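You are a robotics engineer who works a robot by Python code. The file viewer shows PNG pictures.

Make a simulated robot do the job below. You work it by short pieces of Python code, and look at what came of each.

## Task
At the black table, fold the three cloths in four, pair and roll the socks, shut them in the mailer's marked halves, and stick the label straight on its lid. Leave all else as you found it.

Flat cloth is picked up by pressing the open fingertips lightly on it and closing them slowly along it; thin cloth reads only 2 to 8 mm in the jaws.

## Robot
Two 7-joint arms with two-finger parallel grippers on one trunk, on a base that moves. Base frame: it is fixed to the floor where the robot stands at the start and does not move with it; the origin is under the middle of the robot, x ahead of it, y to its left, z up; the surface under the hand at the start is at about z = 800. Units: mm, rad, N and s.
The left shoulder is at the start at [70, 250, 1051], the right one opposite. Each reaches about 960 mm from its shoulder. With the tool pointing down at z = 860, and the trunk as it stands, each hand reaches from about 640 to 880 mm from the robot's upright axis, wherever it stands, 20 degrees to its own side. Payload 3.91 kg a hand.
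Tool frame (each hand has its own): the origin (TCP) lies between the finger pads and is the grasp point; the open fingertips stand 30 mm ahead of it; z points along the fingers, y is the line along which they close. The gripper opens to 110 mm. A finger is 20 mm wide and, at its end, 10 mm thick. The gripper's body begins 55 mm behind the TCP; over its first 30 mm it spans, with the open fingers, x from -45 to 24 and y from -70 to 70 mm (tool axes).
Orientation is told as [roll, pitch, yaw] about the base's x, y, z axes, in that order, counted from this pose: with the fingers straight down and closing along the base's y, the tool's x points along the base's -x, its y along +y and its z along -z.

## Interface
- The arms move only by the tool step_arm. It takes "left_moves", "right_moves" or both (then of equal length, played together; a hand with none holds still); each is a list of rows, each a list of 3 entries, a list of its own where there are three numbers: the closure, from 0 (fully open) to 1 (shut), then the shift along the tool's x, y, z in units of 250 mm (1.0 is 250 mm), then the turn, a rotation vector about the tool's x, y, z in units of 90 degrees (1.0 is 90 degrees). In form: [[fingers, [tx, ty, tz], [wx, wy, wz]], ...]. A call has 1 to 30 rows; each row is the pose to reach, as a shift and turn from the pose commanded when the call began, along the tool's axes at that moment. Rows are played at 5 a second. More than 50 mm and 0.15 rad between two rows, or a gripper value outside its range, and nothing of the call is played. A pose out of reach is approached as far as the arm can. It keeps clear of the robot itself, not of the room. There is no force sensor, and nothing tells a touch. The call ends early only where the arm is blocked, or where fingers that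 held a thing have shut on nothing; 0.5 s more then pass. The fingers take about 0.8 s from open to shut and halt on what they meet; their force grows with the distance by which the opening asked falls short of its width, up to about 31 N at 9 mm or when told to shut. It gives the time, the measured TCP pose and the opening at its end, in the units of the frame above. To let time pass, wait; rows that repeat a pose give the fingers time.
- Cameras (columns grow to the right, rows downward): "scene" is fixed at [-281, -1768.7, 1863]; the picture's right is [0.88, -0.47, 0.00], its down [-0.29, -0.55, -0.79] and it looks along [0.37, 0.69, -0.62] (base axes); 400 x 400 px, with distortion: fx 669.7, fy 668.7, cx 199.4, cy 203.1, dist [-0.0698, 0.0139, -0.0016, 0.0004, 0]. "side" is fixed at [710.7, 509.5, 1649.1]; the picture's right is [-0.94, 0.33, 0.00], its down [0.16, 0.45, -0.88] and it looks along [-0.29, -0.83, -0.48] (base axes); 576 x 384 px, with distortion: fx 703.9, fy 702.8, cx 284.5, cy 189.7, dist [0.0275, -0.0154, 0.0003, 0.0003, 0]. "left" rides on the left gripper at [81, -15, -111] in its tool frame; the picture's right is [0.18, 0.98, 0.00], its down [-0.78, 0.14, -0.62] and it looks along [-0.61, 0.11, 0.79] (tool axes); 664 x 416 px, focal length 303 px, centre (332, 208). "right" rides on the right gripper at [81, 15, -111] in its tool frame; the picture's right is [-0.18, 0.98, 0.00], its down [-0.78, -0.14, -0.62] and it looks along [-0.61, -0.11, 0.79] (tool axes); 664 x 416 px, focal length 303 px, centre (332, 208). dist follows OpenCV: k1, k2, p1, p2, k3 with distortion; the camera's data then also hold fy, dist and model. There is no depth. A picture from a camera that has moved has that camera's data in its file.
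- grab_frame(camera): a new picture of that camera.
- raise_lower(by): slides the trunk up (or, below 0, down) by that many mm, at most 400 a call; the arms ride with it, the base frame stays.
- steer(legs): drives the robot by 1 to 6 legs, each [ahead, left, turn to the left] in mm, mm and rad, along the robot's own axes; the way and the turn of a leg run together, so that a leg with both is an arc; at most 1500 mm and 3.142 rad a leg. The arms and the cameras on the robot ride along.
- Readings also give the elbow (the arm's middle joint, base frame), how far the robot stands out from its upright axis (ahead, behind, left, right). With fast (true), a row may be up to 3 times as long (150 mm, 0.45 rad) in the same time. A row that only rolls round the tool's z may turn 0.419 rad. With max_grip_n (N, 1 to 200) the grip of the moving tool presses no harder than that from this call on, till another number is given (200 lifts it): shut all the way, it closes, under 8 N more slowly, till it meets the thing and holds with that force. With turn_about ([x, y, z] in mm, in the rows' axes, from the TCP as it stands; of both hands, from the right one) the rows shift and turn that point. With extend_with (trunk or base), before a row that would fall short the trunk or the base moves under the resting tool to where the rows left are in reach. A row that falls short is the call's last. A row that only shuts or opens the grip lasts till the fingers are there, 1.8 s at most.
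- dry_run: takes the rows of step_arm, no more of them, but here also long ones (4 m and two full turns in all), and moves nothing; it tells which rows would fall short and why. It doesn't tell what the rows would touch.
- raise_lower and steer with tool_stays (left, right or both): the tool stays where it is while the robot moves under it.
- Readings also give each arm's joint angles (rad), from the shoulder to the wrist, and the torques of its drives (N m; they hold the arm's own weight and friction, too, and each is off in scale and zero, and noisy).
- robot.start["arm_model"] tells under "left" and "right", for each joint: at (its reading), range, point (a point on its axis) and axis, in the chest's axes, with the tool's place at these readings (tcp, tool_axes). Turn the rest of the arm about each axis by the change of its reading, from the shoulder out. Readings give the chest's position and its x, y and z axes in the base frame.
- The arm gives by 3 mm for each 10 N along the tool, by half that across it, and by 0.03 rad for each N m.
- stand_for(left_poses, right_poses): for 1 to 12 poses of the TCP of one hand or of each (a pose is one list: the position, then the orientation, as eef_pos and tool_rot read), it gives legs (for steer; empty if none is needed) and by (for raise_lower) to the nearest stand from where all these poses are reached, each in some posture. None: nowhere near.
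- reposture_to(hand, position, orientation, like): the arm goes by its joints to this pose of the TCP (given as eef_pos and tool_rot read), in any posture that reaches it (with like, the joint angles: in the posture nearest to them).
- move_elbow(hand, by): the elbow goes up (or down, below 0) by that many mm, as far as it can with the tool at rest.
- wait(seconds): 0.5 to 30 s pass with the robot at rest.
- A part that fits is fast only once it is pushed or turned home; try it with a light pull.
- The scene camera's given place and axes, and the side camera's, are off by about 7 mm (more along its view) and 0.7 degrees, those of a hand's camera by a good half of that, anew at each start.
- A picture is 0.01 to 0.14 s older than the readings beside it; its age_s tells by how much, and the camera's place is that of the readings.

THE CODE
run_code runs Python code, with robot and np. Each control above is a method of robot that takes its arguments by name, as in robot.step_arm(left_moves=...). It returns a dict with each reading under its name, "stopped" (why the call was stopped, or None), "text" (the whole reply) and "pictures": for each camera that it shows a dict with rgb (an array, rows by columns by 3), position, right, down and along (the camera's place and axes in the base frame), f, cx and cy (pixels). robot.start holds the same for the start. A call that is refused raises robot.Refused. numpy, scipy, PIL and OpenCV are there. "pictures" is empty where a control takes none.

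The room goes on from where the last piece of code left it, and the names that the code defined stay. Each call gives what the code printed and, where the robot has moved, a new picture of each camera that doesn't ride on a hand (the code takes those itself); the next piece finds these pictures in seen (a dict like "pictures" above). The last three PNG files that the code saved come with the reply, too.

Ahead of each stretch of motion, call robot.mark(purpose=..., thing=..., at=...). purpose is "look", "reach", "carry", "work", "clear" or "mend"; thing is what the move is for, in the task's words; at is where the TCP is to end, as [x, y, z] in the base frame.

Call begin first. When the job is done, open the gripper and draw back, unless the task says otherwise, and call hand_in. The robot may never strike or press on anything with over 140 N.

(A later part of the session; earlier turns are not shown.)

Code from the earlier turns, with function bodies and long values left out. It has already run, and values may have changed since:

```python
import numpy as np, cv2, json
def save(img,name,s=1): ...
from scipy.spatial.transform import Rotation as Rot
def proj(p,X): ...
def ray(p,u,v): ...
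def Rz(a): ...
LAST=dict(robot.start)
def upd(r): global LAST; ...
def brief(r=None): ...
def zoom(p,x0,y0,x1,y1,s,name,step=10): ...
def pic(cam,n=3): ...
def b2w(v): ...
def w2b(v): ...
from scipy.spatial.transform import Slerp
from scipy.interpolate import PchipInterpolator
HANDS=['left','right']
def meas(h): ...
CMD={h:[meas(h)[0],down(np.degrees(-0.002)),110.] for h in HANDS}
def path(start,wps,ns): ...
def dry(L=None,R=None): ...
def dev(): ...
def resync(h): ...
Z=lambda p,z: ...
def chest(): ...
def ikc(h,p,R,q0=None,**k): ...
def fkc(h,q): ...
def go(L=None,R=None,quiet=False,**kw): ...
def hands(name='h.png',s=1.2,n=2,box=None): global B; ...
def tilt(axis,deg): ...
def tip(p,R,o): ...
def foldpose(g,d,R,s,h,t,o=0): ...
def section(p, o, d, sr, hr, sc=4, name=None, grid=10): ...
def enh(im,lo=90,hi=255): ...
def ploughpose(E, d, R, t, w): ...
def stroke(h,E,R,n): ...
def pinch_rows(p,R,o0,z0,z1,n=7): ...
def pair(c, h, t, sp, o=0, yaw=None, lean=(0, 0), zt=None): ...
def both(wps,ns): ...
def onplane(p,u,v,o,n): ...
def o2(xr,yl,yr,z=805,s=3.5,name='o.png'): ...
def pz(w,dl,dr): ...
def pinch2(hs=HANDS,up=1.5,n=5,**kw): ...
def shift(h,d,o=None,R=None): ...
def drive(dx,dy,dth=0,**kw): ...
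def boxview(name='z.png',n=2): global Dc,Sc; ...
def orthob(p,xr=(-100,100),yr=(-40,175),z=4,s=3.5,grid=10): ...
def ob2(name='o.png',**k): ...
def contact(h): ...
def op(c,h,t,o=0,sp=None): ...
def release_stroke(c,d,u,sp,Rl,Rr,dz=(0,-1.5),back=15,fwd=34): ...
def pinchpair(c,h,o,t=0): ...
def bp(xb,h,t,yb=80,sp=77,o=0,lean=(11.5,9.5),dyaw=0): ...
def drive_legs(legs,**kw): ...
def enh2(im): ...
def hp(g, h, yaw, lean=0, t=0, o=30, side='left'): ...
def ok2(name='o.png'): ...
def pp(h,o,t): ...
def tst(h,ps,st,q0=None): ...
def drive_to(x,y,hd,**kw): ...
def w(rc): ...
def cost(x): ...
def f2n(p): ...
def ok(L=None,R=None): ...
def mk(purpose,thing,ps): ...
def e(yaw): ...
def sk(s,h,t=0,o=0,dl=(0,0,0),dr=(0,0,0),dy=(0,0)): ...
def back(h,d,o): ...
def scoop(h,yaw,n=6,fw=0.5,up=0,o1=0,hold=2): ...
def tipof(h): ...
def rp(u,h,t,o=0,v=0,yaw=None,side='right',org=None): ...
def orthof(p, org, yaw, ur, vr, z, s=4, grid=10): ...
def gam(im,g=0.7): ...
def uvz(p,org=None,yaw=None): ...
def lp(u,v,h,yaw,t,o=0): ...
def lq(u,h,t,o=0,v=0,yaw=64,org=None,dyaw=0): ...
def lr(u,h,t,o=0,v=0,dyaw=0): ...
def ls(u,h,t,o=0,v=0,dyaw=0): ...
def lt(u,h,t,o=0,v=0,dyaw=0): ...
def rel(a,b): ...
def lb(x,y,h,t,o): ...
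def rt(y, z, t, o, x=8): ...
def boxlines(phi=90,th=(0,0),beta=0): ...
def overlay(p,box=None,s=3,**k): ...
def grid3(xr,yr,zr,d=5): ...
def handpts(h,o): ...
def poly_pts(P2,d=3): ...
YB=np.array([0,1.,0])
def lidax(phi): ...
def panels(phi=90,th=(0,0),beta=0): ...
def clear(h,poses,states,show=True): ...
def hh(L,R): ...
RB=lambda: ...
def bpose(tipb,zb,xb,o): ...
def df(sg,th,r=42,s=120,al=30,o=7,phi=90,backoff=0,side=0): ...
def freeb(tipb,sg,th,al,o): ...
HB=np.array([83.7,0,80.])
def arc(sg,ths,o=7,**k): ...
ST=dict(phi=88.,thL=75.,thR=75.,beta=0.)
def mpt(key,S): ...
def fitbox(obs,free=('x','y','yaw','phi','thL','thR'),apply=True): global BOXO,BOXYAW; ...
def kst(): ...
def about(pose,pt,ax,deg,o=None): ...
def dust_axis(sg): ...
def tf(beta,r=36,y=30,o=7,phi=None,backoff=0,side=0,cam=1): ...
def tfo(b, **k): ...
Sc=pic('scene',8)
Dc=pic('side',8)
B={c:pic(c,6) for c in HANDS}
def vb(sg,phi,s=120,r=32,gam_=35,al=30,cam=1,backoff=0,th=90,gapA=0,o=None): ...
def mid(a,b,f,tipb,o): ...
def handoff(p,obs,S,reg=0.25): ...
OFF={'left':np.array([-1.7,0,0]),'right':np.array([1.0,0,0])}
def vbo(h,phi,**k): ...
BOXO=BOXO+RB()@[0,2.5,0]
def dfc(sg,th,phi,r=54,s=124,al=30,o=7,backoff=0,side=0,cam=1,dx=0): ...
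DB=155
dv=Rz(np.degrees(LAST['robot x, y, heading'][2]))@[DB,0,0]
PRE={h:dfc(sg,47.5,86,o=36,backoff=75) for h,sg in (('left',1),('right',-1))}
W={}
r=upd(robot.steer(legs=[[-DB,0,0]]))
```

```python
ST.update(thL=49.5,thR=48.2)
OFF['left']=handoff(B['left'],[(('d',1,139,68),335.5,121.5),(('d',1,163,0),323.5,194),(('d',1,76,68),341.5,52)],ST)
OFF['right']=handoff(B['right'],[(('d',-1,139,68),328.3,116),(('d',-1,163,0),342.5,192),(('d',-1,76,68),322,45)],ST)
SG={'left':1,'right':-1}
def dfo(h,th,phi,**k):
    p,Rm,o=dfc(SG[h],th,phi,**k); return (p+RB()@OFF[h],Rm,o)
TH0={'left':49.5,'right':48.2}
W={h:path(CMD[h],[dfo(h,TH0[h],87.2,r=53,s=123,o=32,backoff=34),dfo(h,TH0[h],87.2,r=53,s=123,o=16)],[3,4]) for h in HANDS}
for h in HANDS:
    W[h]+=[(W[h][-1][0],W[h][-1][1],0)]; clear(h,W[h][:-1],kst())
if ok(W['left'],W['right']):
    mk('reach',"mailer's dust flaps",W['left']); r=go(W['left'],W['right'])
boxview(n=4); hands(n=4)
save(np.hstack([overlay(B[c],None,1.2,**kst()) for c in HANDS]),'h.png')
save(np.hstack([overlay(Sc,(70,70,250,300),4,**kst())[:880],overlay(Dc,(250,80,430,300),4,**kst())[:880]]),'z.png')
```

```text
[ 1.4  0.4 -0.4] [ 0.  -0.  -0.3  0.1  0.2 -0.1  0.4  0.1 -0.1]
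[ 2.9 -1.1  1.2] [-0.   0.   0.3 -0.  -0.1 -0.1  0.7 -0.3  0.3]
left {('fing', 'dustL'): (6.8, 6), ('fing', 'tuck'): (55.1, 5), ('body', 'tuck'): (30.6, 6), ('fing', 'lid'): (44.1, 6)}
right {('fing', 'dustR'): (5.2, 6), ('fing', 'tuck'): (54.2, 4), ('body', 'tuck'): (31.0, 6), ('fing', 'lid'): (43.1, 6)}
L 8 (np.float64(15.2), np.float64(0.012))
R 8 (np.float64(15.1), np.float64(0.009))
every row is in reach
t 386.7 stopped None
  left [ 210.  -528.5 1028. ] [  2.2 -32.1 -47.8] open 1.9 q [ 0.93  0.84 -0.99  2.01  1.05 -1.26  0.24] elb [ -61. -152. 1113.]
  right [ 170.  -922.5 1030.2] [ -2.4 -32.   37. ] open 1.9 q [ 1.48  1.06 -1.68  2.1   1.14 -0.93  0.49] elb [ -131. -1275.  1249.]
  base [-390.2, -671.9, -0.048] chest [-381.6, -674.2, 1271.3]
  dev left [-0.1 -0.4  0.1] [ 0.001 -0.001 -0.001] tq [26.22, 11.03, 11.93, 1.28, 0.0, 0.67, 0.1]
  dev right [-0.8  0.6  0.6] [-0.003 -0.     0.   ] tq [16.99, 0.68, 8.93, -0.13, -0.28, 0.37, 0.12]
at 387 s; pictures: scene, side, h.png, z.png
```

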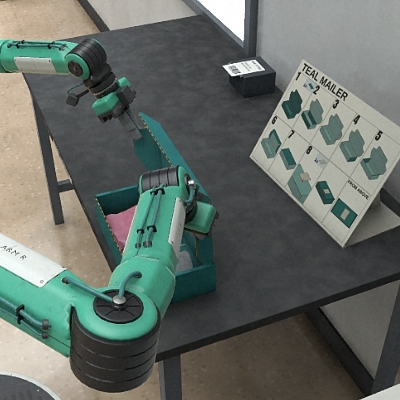

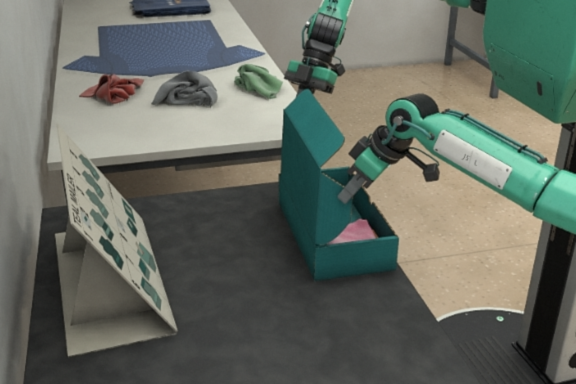

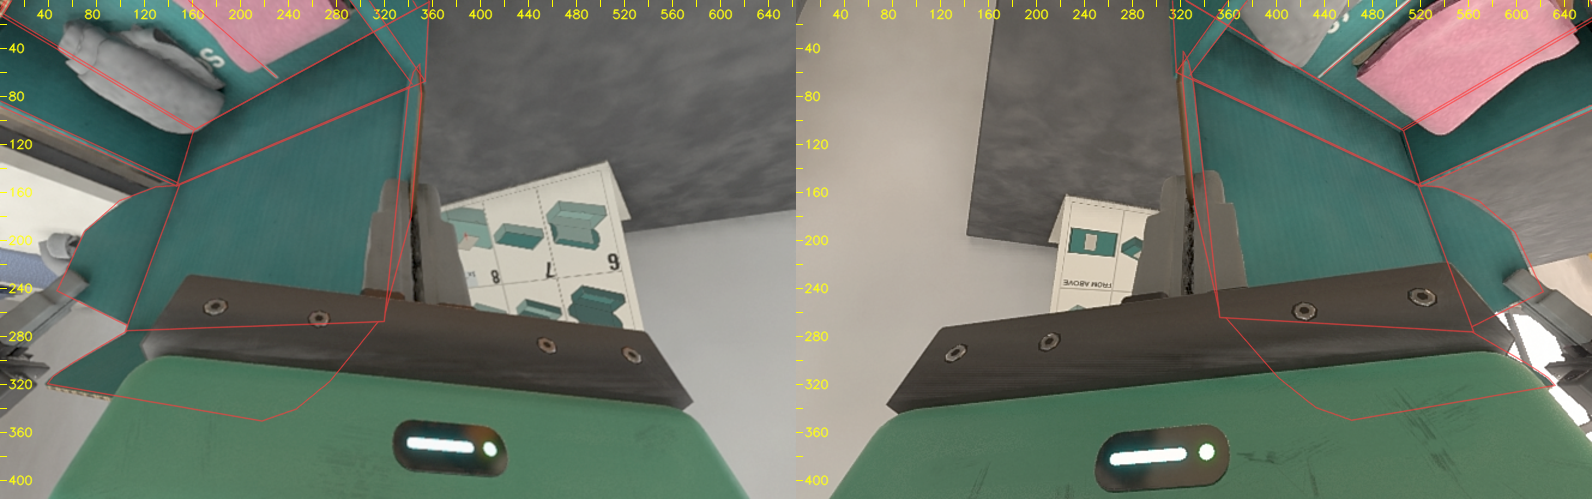

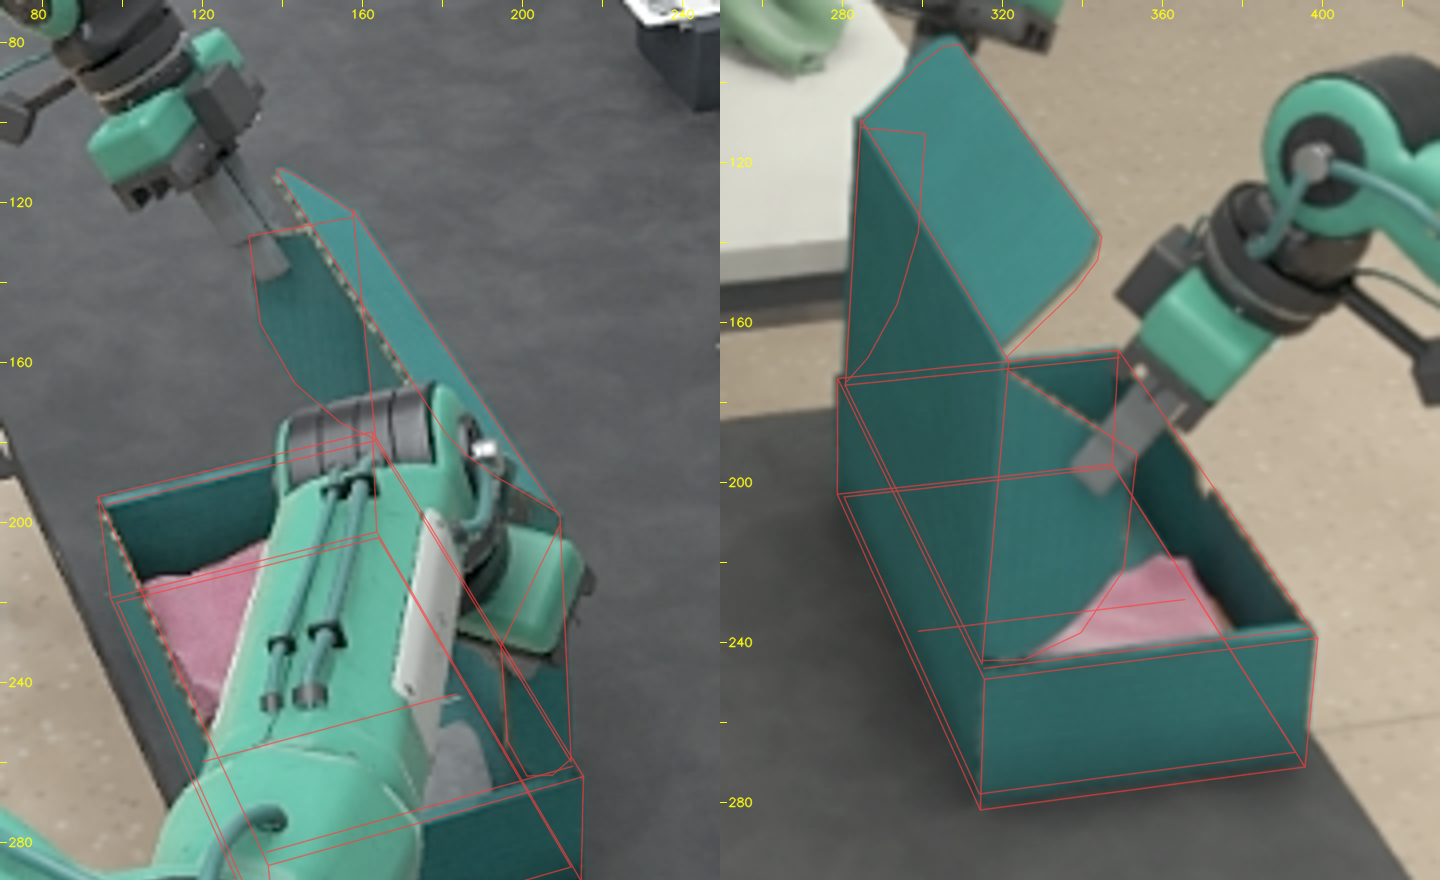

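```python
def pin(h,th,phi,dx): return dfo(h,th,phi,r=53,s=123,o=0,dx=dx)
N=14; W={}
for h in HANDS:
    u=np.linspace(0,1,N+1)[1:]
    th=PchipInterpolator([0,0.72,1],[TH0[h],91,94])(u); ph=PchipInterpolator([0,0.5,1],[87.2,85.5,71])(u); dx=PchipInterpolator([0,0.85,1],[0,49,50])(u)
    W[h]=[pin(h,a,b,c) for a,b,c in zip(th,ph,dx)]
if ok(W['left'],W['right']):
    mk('work',"mailer's dust flaps and lid",W['left']); r=go(W['left'],W['right'])
    BOXO=BOXO+RB()@[50,0,0]; ST.update(phi=71,thL=94,thR=94)
boxview(n=4); hands(n=4)
save(np.hstack([overlay(B[c],None,1.2,**kst()) for c in HANDS]),'h.png')
save(np.hstack([overlay(Sc,(90,70,270,300),4,**kst())[:880],overlay(Dc,(230,80,410,300),4,**kst())[:880]]),'z.png')
```

```text
L 14 (np.float64(8.2), np.float64(0.111))
R 14 (np.float64(8.2), np.float64(0.114))
every row is in reach
t 390.4 stopped None
  left [ 200.8 -576.1 1001.3] [ -1.7 -49.3  -1. ] open 1.9 q [ 0.79  0.62 -1.11  2.13  0.2  -1.52  1.21] elb [ -48. -222. 1040.]
  right [ 170.2 -873.2 1003.3] [  2.1 -49.5 -11.7] open 1.9 q [ 1.31  0.78 -1.71  2.2   0.35 -1.47  1.71] elb [  -53. -1208.  1190.]
  base [-390.1, -671.9, -0.048] chest [-381.9, -673.9, 1269.7]
  dev left [-0.4  0.3  0.9] [ 0.004 -0.006  0.001] tq [23.14, 6.51, 9.79, 2.06, -0.29, 0.87, 0.24]
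  dev right [-1.1 -0.4  1.3] [-0.    -0.01  -0.004] tq [16.18, 1.58, 6.29, 1.63, 0.1, 0.38, 0.17]
at 390 s; pictures: scene, side, h.png, z.png
```

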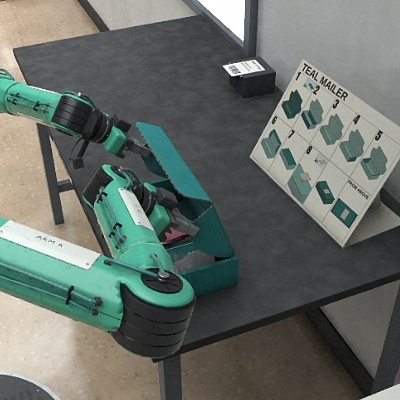

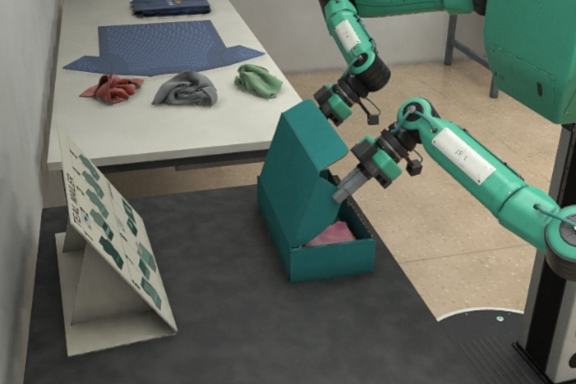

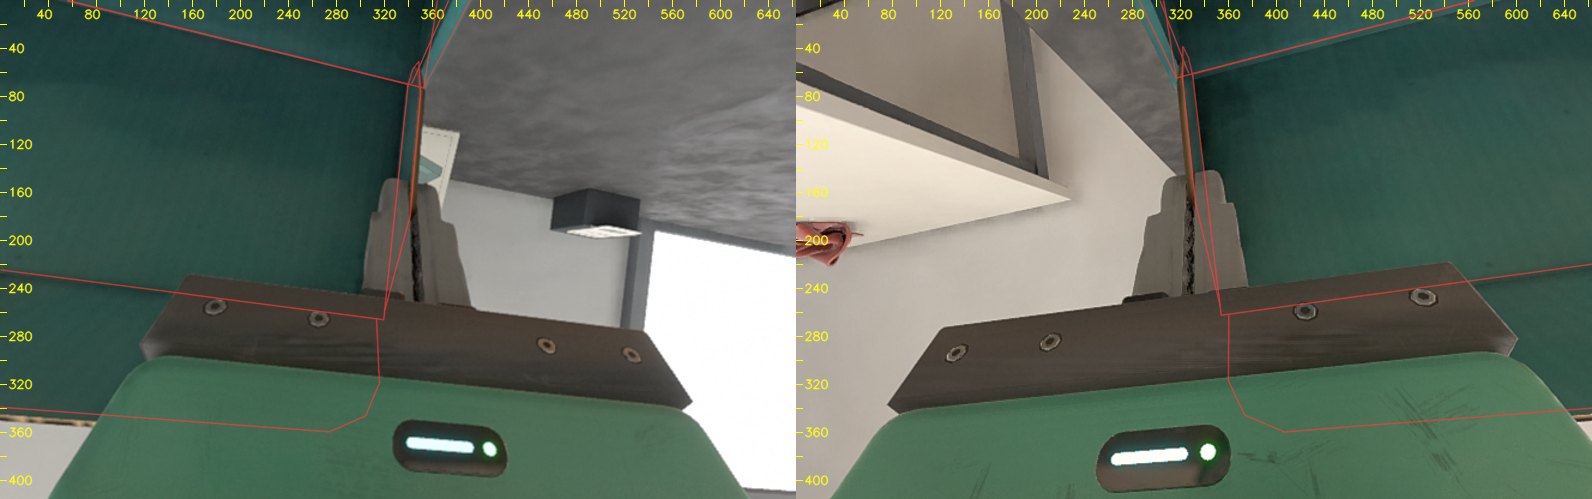

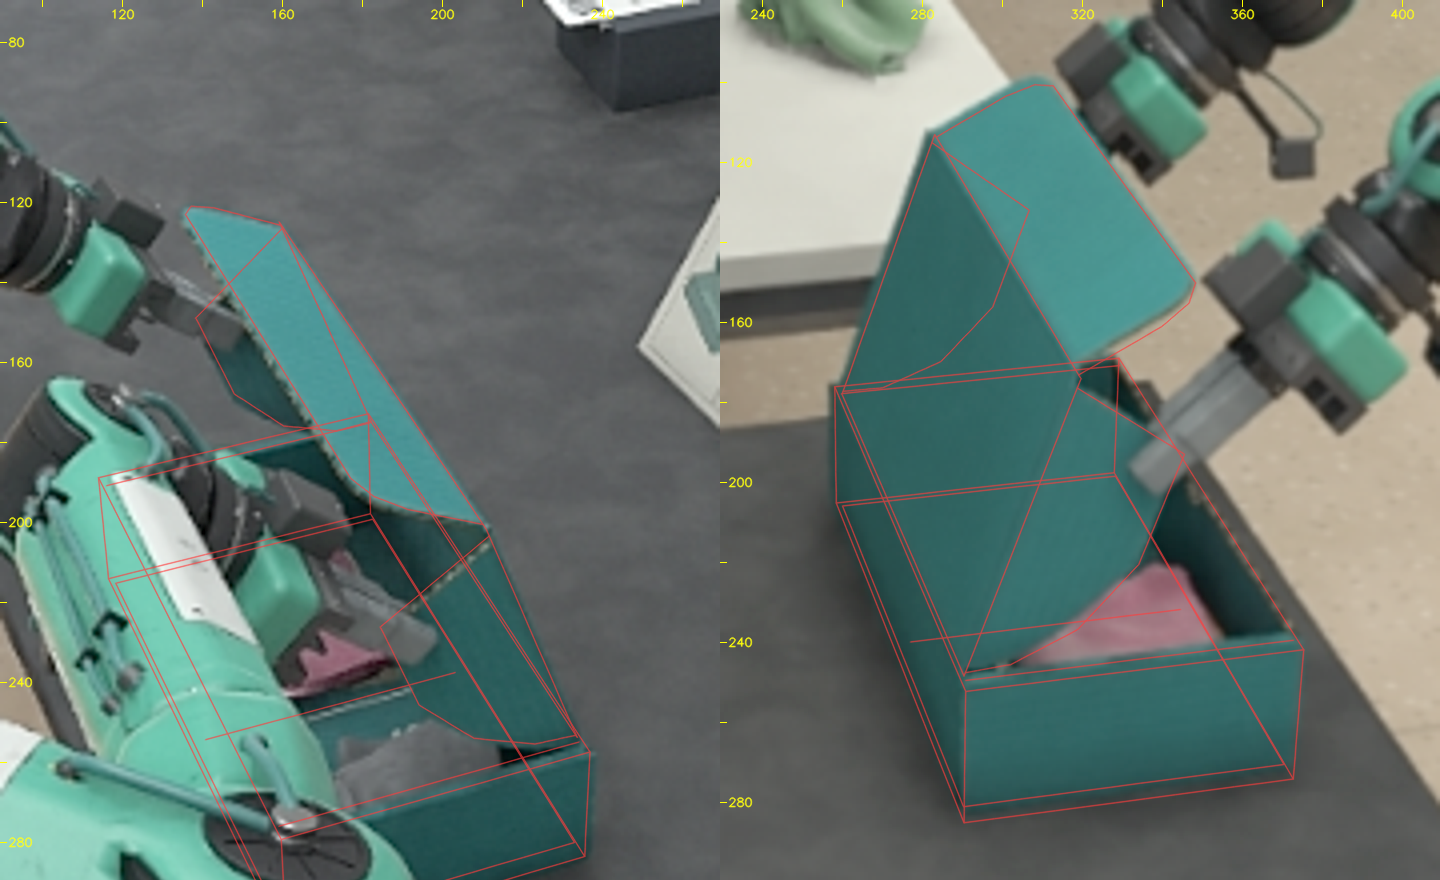

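```python
N=11; u=np.linspace(0,1,N+1)[1:]
W={h:[pin(h,94-1.5*a,71-31*a,0) for a in u] for h in HANDS}
for h in HANDS: clear(h,[(p,R_,2) for p,R_,o in W[h][5:]],[dict(phi=71-31*a,th=(93,93),beta=43) for a in u[5:]])
if ok(W['left'],W['right']):
    mk('work',"mailer's lid",W['left']); r=go(W['left'],W['right'])
    ST.update(phi=40,thL=92.5,thR=92.5)
boxview(n=6); hands(n=4)
save(np.hstack([overlay(B[c],None,1.2,**kst()) for c in HANDS]),'h.png')
save(np.hstack([overlay(Sc,(90,100,270,320),4,**kst())[:880],overlay(Dc,(230,80,410,300),4,**kst())[:880]]),'z.png')
```

```text
left {('fing', 'lid'): (42.8, 0), ('fing', 'dustL'): (0.2, 5), ('fing', 'tuck'): (40.5, 0), ('fing', 'tray'): (28.9, 5), ('body', 'tuck'): (4.3, 0), ('body', 'table'): (32.8, 5), ('body', 'tray'): (53.2, 5)}
right {('fing', 'lid'): (40.6, 0), ('fing', 'dustR'): (0.3, 3), ('fing', 'tuck'): (38.3, 0), ('body', 'tuck'): (2.2, 0), ('fing', 'tray'): (30.5, 5), ('body', 'tray'): (53.1, 5), ('body', 'table'): (34.5, 5)}
L 11 (np.float64(8.1), np.float64(0.049))
R 11 (np.float64(8.1), np.float64(0.049))
every row is in reach
t 393.1 stopped None
  left [ 156.2 -569.5  926.8] [ -9.8 -80.5   5.3] open 1.9 q [ 0.51  0.68 -1.32  2.06 -0.76 -1.25  1.59] elb [-132. -199.  991.]
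  right [ 125.2 -869.9  927.2] [ 12.  -80.5 -19.6] open 1.9 q [ 1.04  0.71 -1.98  2.11 -0.58 -1.65  1.99] elb [  -70. -1186.  1106.]
  base [-390.1, -671.9, -0.048] chest [-382.5, -674.2, 1270.9]
  dev left [-0.3  0.4  1.5] [ 0.004 -0.012  0.002] tq [15.02, 9.13, 6.49, 3.31, 0.31, 0.63, 0.18]
  dev right [-1.1 -0.   0.2] [-0.001 -0.013 -0.003] tq [15.15, 1.45, 6.3, 5.5, -0.83, 0.07, 0.1]
at 393 s; pictures: scene, side, h.png, z.png
```

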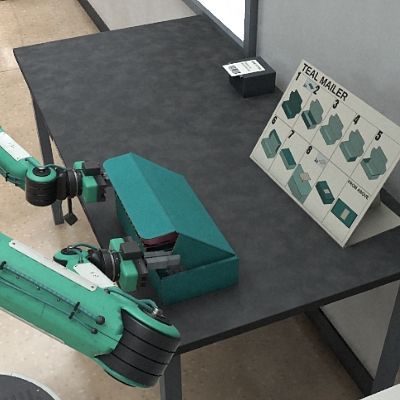

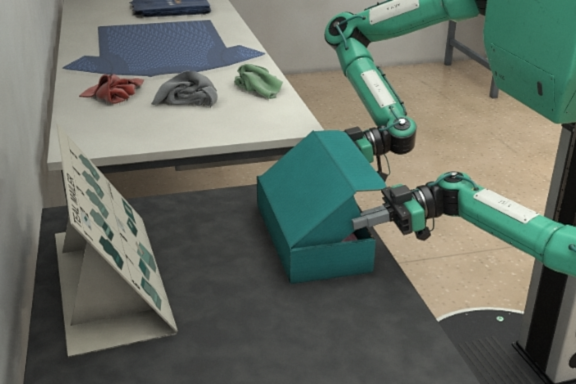

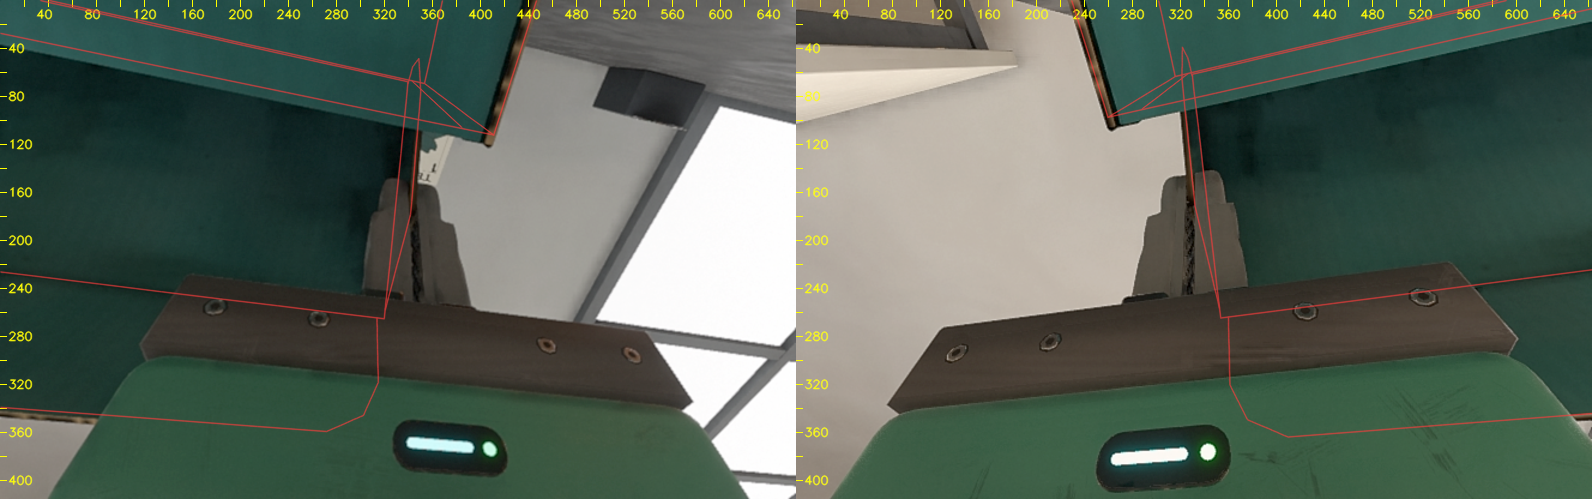

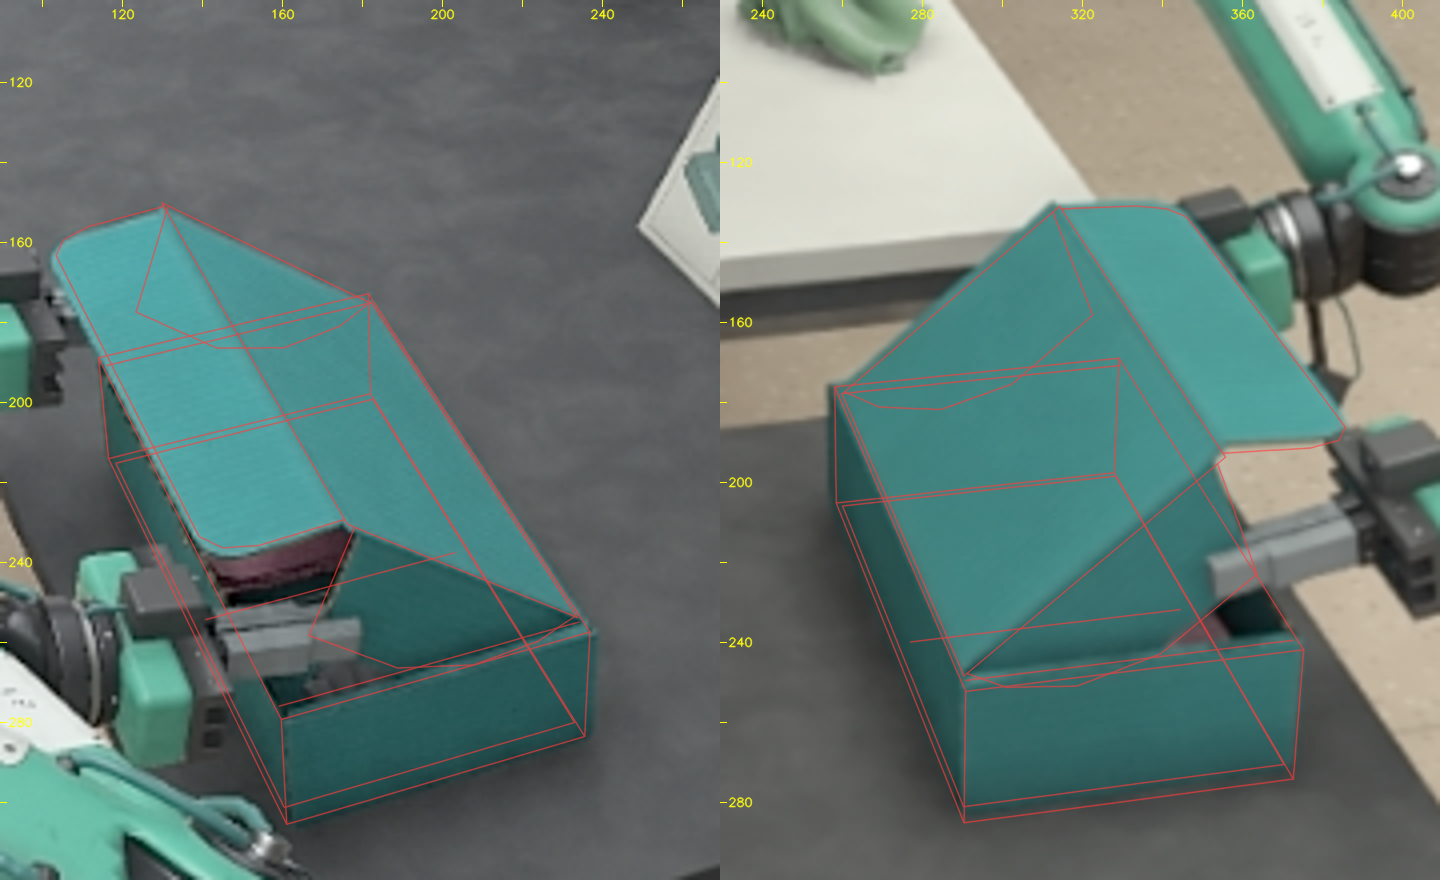

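```python
BOXO=BOXO+RB()@[2,0,0]; ST.update(phi=40.5)
def crease(phi): return HB+168*lidax(phi)[0]
def Bpt(phi,beta,r):
    d,n=lidax(phi); b=np.radians(beta); f=d*np.cos(b)+n*np.sin(b); g=-d*np.sin(b)+n*np.cos(b)
    return crease(phi)+r*f-1.35*g
def Apt(phi,a,gap=0):
    d,n=lidax(phi); return HB+(168-a)*d-(1.35+gap)*n
def vt(Bp,Ap,y,cam=-1,up=0):
    c=Ap-Bp; o=np.linalg.norm(c); c=c/o; z=np.array([c[2],0,-c[0]])
    return bpose((Ap+Bp)/2+y*YB-z*up,z,cam*YB,o)
def vt2(Bp,t,o,y,cam=-1,up=0): return vt(Bp,Bp+o*np.array([np.cos(np.radians(t)),0,np.sin(np.radians(t))]),y,cam,up)
def bstop(y,gap=0,z=58,lean=10,side=0,o=70,up=0):
    l=np.radians(lean); s=np.radians(side)
    zb=np.array([-np.sin(l),-np.sin(s),-np.cos(l)*np.cos(s)])
    return bpose((87+10*np.cos(l)+gap,y,z+up),zb,(-1,0,0),o)
x0,y0,hd=LAST['robot x, y, heading']; STN=(x0,y0,np.degrees(hd),LAST['chest position'][2])
for y in (40,70):
    T=[vt2(Bpt(40.5,55,52),15,68,y),vt(Bpt(28,105,50),Apt(28,45),y),vt(Bpt(21,106,48),Apt(21,45),y),vt2(np.array([-115,0,78.]),0,75,y)]
    print(y,'T',tst('right',T,STN,q0=[1.3,0.9,-1.5,1.9,1.0,-1.2,0.0]))
    for lean,side in ((10,0),(5,0),(5,20),(0,15)):
        bs=bstop(y,lean=lean,side=side); print('  ',lean,side,tst('left',[bs],STN,q0=[1.2,0.5,-1.0,1.0,1.2,-1.4,1.2]),hh([bs]*4,T)); clear('left',[bs],dict(phi=44,th=(90,90),beta=50))
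```

```text
40 T [(np.float64(0.0), np.float64(0.58), 6, [1.55, 0.29, -1.73, 1.82, 1.25, -1.42, 0.06]), (np.float64(0.0), np.float64(0.53), 6, [1.35, 0.28, -1.74, 1.85, 0.81, -1.48, 0.16]), (np.float64(0.0), np.float64(0.48), 6, [1.26, 0.28, -1.73, 1.88, 0.61, -1.53, 0.19]), (np.float64(0.0), np.float64(0.6), 6, [1.29, 0.27, -1.67, 1.61, 1.3, -1.41, -0.13])]
   10 0 [(np.float64(0.0), np.float64(0.37), 2, [1.26, -0.03, -1.48, 0.64, 1.41, -1.52, 0.61])] (19.6, 3)
left {('fing', 'lid'): (5.8, 0), ('fing', 'tray'): (0.5, 0), ('fing', 'table'): (56.3, 0), ('body', 'lid'): (34.1, 0), ('body', 'tuck'): (48.8, 0)}
   5 0 [(np.float64(0.0), np.float64(0.44), 2, [1.25, 0.04, -1.5, 0.79, 1.36, -1.46, 0.7])] (7.8, 3)
left {('fing', 'lid'): (4.2, 0), ('fing', 'tray'): (0.4, 0), ('fing', 'table'): (57.1, 0), ('body', 'lid'): (20.2, 0), ('body', 'tuck'): (37.8, 0)}
   5 20 [(np.float64(0.0), np.float64(0.58), 2, [1.15, 0.18, -1.31, 0.89, 1.48, -1.33, 0.55])] (7.5, 3)
left {('fing', 'lid'): (4.0, 0), ('fing', 'dustL'): (45.8, 0), ('fing', 'tray'): (0.7, 0), ('fing', 'table'): (41.7, 0), ('body', 'lid'): (12.8, 0), ('body', 'dustL'): (29.1, 0), ('body', 'tuck'): (37.3, 0), ('body', 'tray'): (35.9, 0)}
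   0 15 [(np.float64(0.0), np.float64(0.6), 2, [1.17, 0.2, -1.36, 1.0, 1.37, -1.3, 0.68])] (0.8, 3)
left {('fing', 'lid'): (2.4, 0), ('fing', 'dustL'): (49.5, 0), ('fing', 'tray'): (0.2, 0), ('fing', 'table'): (46.4, 0), ('body', 'lid'): (2.4, 0), ('body', 'dustL'): (32.7, 0), ('body', 'tuck'): (26.2, 0), ('body', 'tray'): (43.0, 0)}
70 T [(np.float64(0.0), np.float64(0.58), 6, [1.55, 0.21, -1.73, 1.75, 1.26, -1.42, 0.08]), (np.float64(0.0), np.float64(0.53), 6, [1.36, 0.21, -1.74, 1.79, 0.83, -1.48, 0.17]), (np.float64(0.0), np.float64(0.48), 6, [1.27, 0.2, -1.74, 1.81, 0.64, -1.53, 0.2]), (np.float64(0.0), np.float64(0.59), 6, [1.3, 0.19, -1.67, 1.55, 1.3, -1.41, -0.12])]
   10 0 [(np.float64(0.0), np.float64(0.45), 2, [1.26, 0.04, -1.5, 0.71, 1.43, -1.52, 0.61])] (19.6, 3)
left {('fing', 'lid'): (5.8, 0), ('fing', 'dustL'): (30.9, 0), ('fing', 'tray'): (0.6, 0), ('fing', 'table'): (56.3, 0), ('body', 'lid'): (34.1, 0), ('body', 'dustL'): (52.0, 0), ('body', 'tuck'): (48.8, 0)}
   5 0 [(np.float64(0.0), np.float64(0.51), 2, [1.26, 0.11, -1.5, 0.85, 1.37, -1.46, 0.69])] (7.8, 3)
left {('fing', 'lid'): (4.2, 0), ('fing', 'dustL'): (30.6, 0), ('fing', 'tray'): (0.5, 0), ('fing', 'table'): (57.1, 0), ('body', 'lid'): (20.2, 0), ('body', 'dustL'): (46.2, 0), ('body', 'tuck'): (37.8, 0)}
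   5 20 [(np.float64(0.0), np.float64(0.63), 2, [1.15, 0.23, -1.3, 0.93, 1.5, -1.34, 0.53])] (7.5, 3)
left {('fing', 'lid'): (4.0, 0), ('fing', 'dustL'): (18.8, 0), ('fing', 'tray'): (0.4, 0), ('fing', 'table'): (41.7, 0), ('body', 'lid'): (12.9, 0), ('body', 'dustL'): (25.7, 0), ('body', 'tuck'): (37.3, 0), ('body', 'tray'): (35.9, 0)}
   0 15 [(np.float64(0.0), np.float64(0.66), 2, [1.16, 0.26, -1.35, 1.03, 1.38, -1.3, 0.66])] (0.8, 3)
left {('fing', 'lid'): (2.4, 0), ('fing', 'dustL'): (21.4, 0), ('fing', 'tray'): (0.4, 0), ('fing', 'table'): (46.4, 0), ('body', 'lid'): (2.7, 0), ('body', 'dustL'): (23.7, 0), ('body', 'tuck'): (26.2, 0), ('body', 'tray'): (43.0, 0)}
at 393 s; pictures: none, as the robot has not moved
```

```python
YT=45
T0=vt2(Bpt(40.5,43,52),15,68,YT,up=13)
b0=back('right',33,24); st0=(CMD['right'][0],CMD['right'][1],20)
wr=[b0,mid(b0,T0,0.16,(-86,-200,146),30),mid(b0,T0,0.52,(-82,-196,212),44),mid(b0,T0,0.87,(-70,-95,232),62),T0]
Rr_=[st0]+path(list(st0),wr,[3,3,5,5,5])
print(np.degrees(np.linalg.norm(Rot.from_matrix(b0[1].T@T0[1]).as_rotvec())),w2b(T0[0]+30*T0[1][:,2]))
clear('right',Rr_[3:],kst()); print(hh([tuple(CMD['left'])]*len(Rr_),Rr_))
ok(None,Rr_)
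```

```text
108.98421149342467 [-66.6  45.  209.5]
right {('fing', 'lid'): (31.0, 18), ('fing', 'dustR'): (15.6, 0), ('fing', 'tuck'): (12.0, 18), ('fing', 'tray'): (36.2, 0), ('body', 'tuck'): (36.1, 0), ('body', 'table'): (40.2, 0)}
(33.5, 21)
R 22 (np.float64(32.8), np.float64(0.137))
every row is in reach
at 393 s; pictures: scene, side
```

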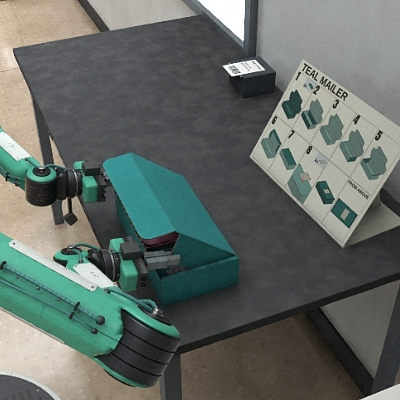

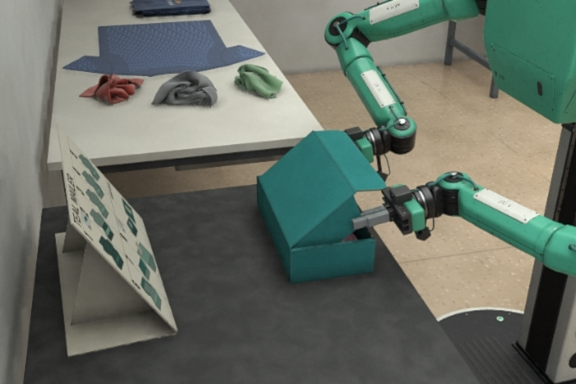

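```python
T0=vt2(Bpt(40.5,43,52),15,68,YT,up=20); wr[-1]=T0
Rr_=[st0]+path(list(st0),wr,[3,3,5,5,5])
L=[tuple(CMD['left'])]+[pin('left',th,40,-2) for th in np.interp(np.arange(1,len(Rr_)),[0,3],[92.5,90])]
print(np.round(L[1][0]-L[0][0],1))
if ok(L,Rr_):
    mk('reach',"mailer's tuck flap",Rr_); r=go(L,Rr_)
ST.update(thL=90,thR=88.6)
boxview(n=6); hands(n=4)
save(np.hstack([overlay(B[c],None,1.2,**kst()) for c in HANDS]),'h.png')
save(np.hstack([overlay(Sc,(90,100,270,320),4,**kst())[:880],overlay(Dc,(230,80,410,300),4,**kst())[:880]]),'z.png')
```

```text
[ 0.1  1.  -0. ]
L 22 (np.float64(1.0), np.float64(0.015))
R 22 (np.float64(32.4), np.float64(0.137))
every row is in reach
t 398.9 stopped None
  left [ 155.8 -566.5  926.5] [  2.2 -80.6  -8.3] open 1.9 q [ 0.52  0.7  -1.33  2.06 -0.76 -1.22  1.57] elb [-132. -192.  997.]
  right [ 143.4 -675.2 1048.3] [-15.1  -0.3  83.9] open 67.0 q [ 1.87  0.21 -2.    1.87  1.48 -1.17  0.16] elb [   49. -1009.  1382.]
  base [-390.1, -671.9, -0.048] chest [-381.5, -673.2, 1270.7]
  dev left [-1.   0.4  1.3] [ 0.005 -0.01  -0.002] tq [15.49, 10.05, 8.03, 2.95, -0.06, 0.1, 0.32]
  dev right [-0.6 -0.7  1. ] [ 0.005 -0.003 -0.001] tq [23.03, 1.22, 8.65, -2.18, -0.29, -0.07, 0.04]
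at 399 s; pictures: scene, side, h.png, z.png
```

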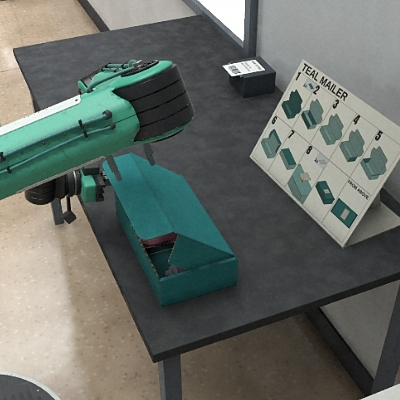

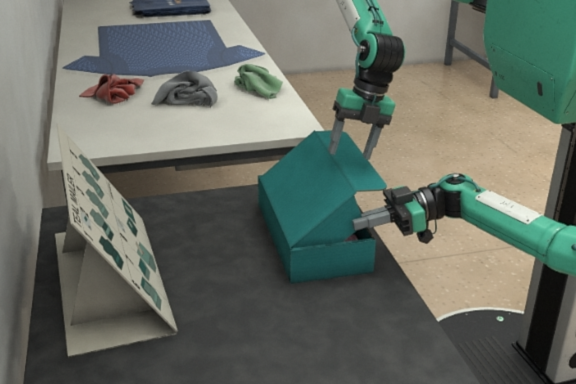

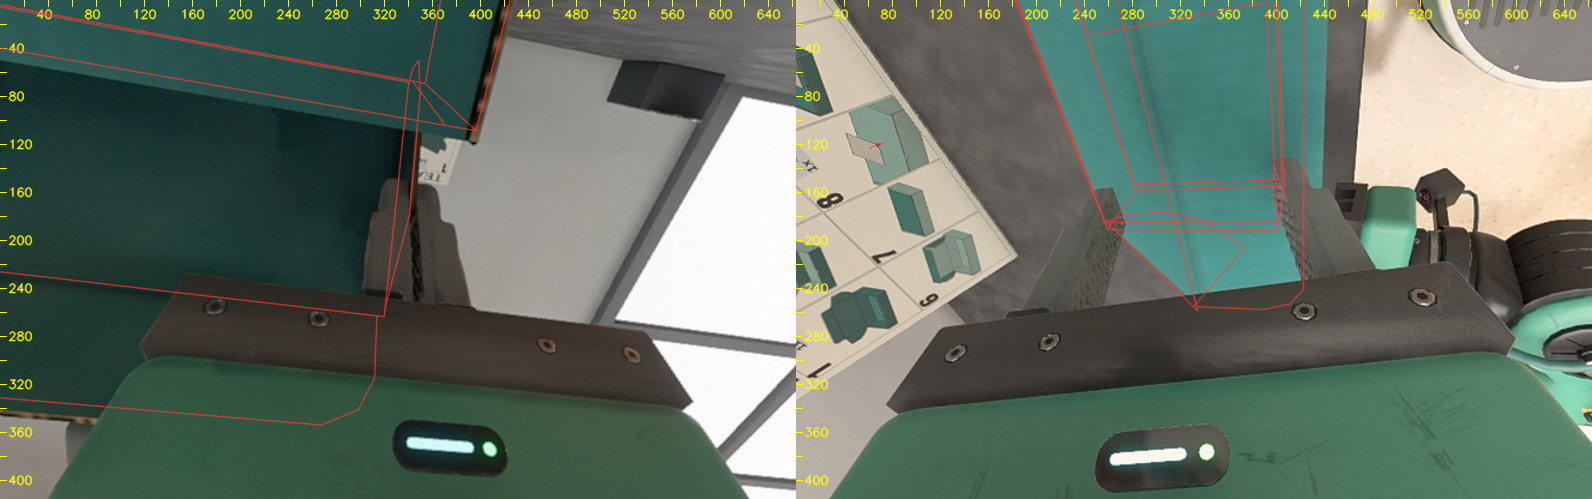

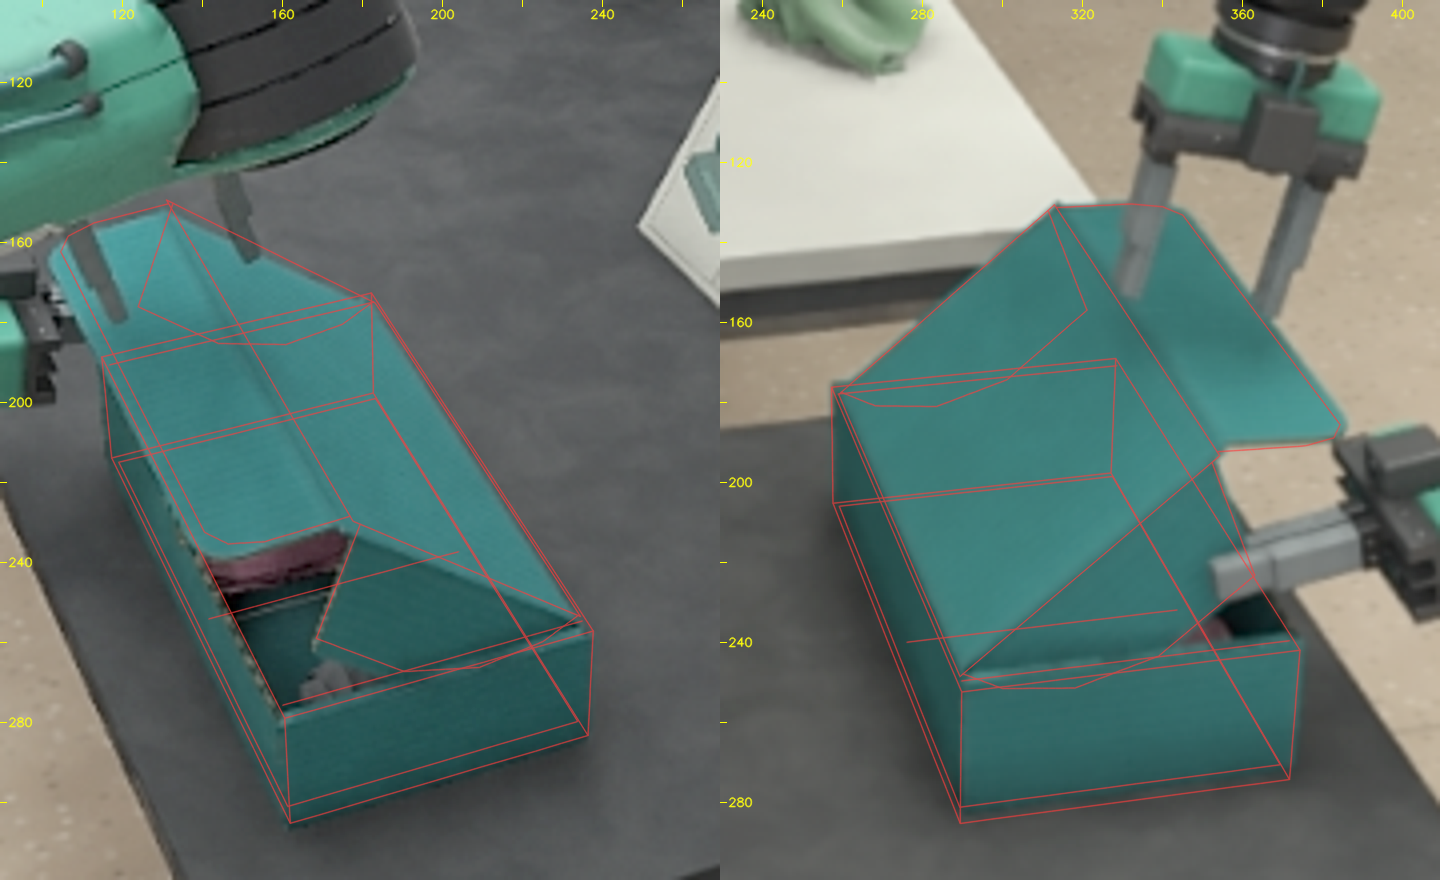

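```python
B={c:pic(c,8) for c in HANDS}
im=zoom(B['right'],160,0,520,270,3,None,step=20).astype(float)
g=im.mean(2); lo,hi=np.percentile(g[100:600,350:800],[1,99]); gg=np.clip((g-lo+8)/(hi-lo+16),0,1)*255
save(np.hstack([im.astype(np.uint8),np.dstack([gg]*3).astype(np.uint8)[:,200:900]]),'h.png')
save(np.hstack([gam(zoom(Sc,95,140,245,315,5,None),0.75)[:850],gam(zoom(Dc,250,120,400,295,5,None),0.75)[:850]]),'z.png')
print(w2b(B['right']['position']),w2b(B['left']['position']))
```

```text
[-118.   -32.3  347.3] [-199.5  135.9   62.3]
at 399 s; pictures: h.png, z.png
```

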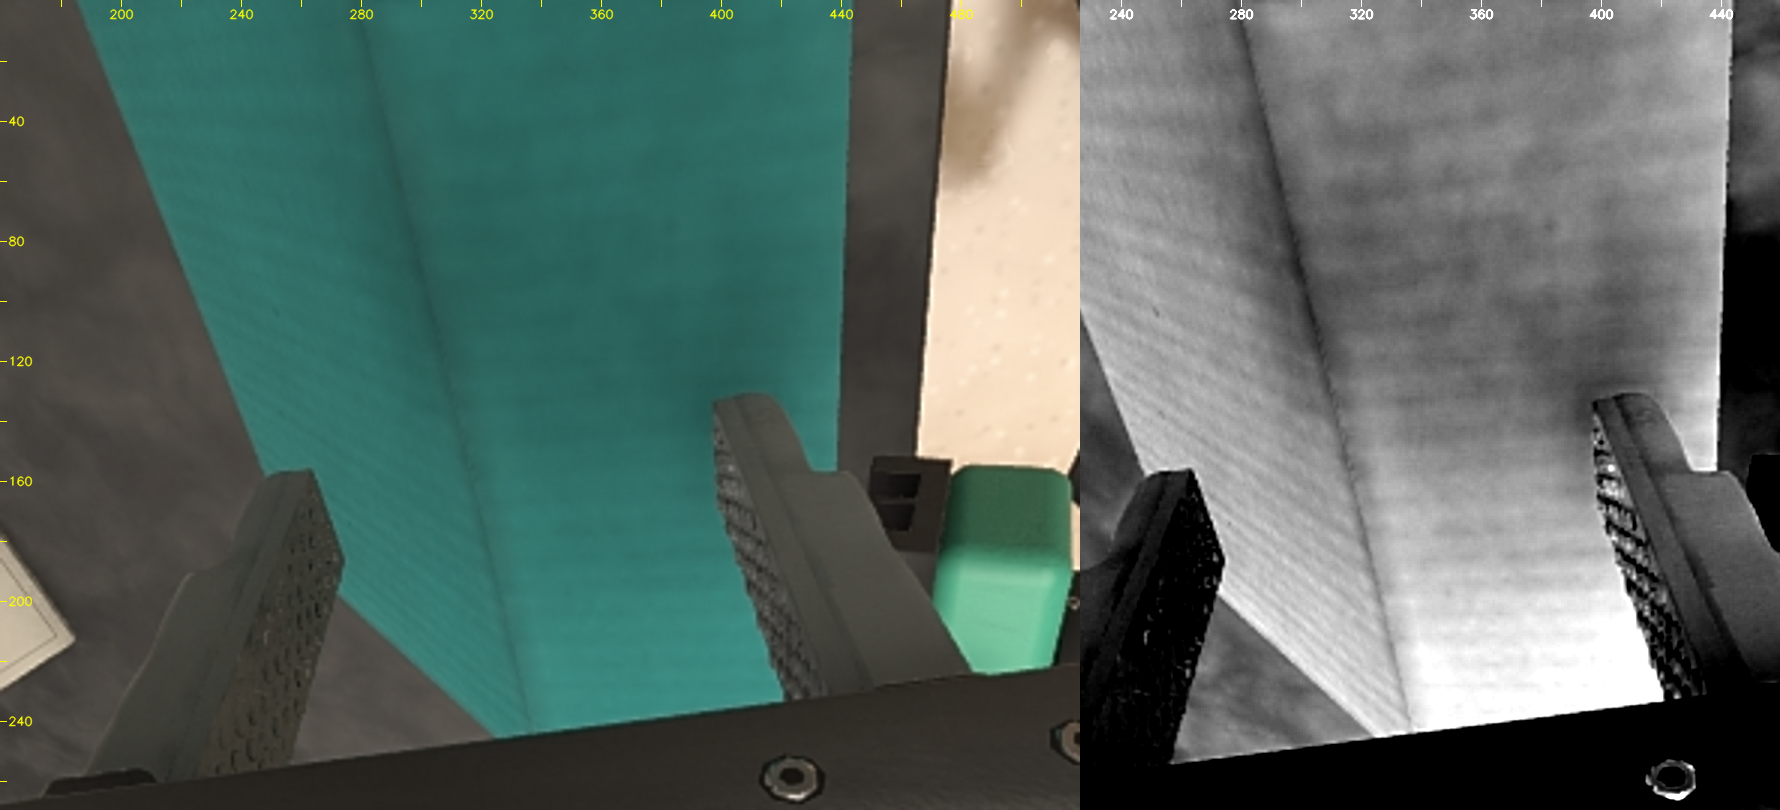

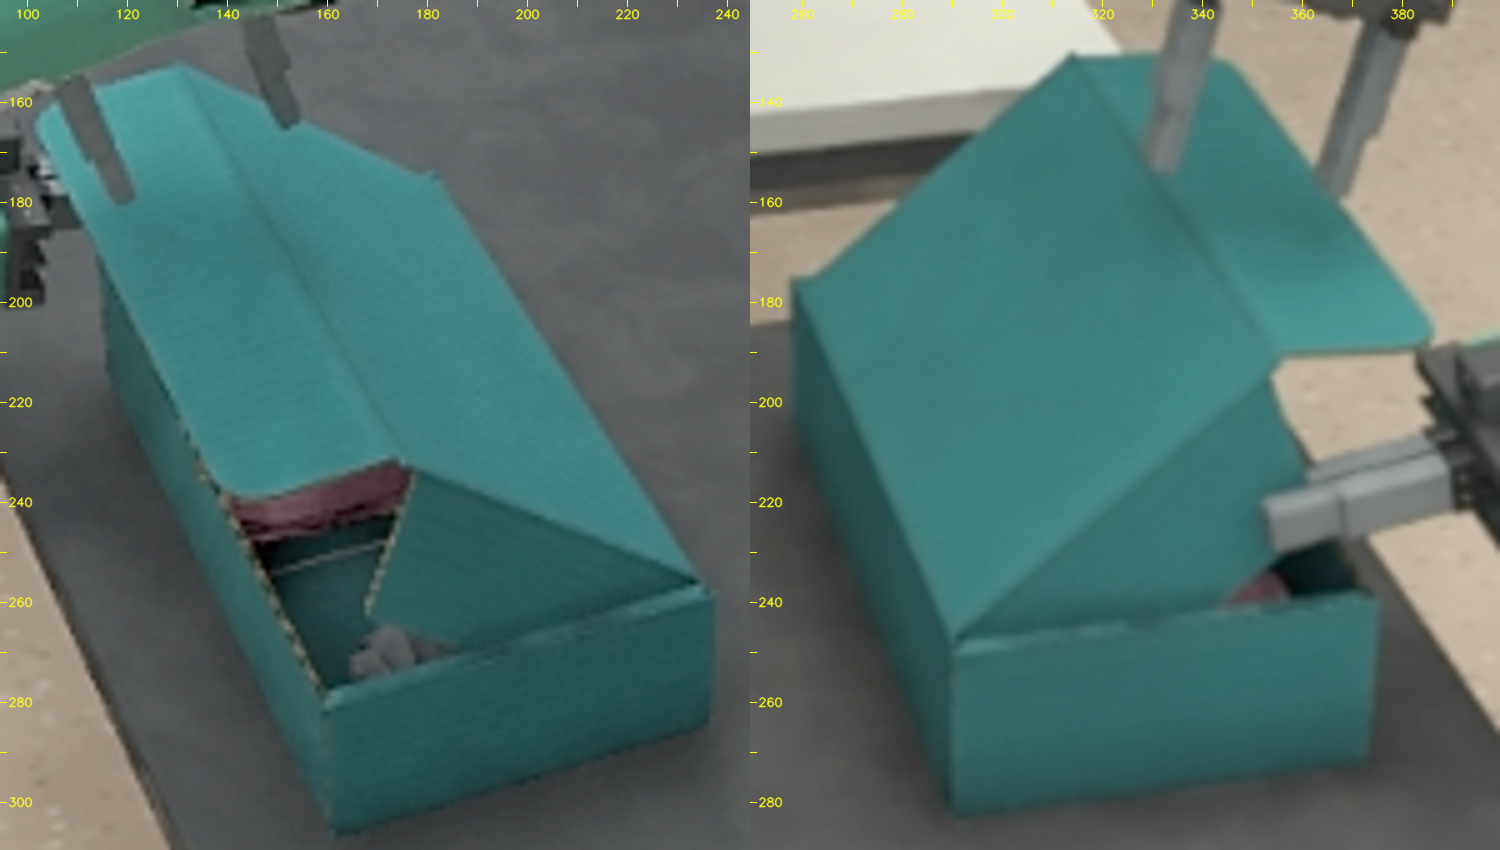

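```python
def xz(obs):
    A=[];b=[]
    for p,u,v in obs:
        dr=RB().T@ray(p,u,v); c=w2b(p['position']); nn=np.array([-dr[2],dr[0]]); nn/=np.linalg.norm(nn)
        w=1.0 if p['f']<400 else 0.5
        A.append(nn*w); b.append(nn@c[[0,2]]*w)
    A=np.array(A); b=np.array(b); s=np.linalg.lstsq(A,b,rcond=None)[0]; print(s.round(1),'res',(A@s-b).round(1)); return s
save(gam(zoom(B['left'],0,300,140,400,6,None),0.6),'z.png')
tp=xz([(B['right'],443.3,10),(B['right'],438.5,150),(B['left'],10,346),(B['left'],80,352),(Sc,103,168),(Sc,134,229),(Dc,350,137.5),(Dc,383,180)])
cr=xz([(B['right'],281,10),(B['right'],336,240),(Sc,130.5,152.5),(Sc,173.5,231),(Dc,314.5,131),(Dc,355,190)])
print(np.linalg.norm(tp-cr),crease(40.5),mpt(('t',70,0),ST),np.linalg.norm(cr-HB[[0,2]]))
for u,v in ((186,0),(240,140)):
    dr=RB().T@ray(B['right'],u,v); c=w2b(B['right']['position']); print('hinge silhouette at z=80',(c+dr*(80-c[2])/dr[2]).round(1))
```

```text
[-121.1  182.1] res [ 0.   0.3 -0.1 -0.2 -0.1 -0.4 -0.8 -0.1]
[-47.8 187.5] res [-0.2 -0.4 -0.3  1.6 -0.6  0.5]
73.48502721647232 [-44.04820222   0.         189.10727212] [-113.98157773    0.          186.053915  ] 169.87156057558124
hinge silhouette at z=80 [ 82.9 -35.2  80. ]
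hinge silhouette at z=80 [84.7 94.7 80. ]
at 399 s; pictures: z.png
```

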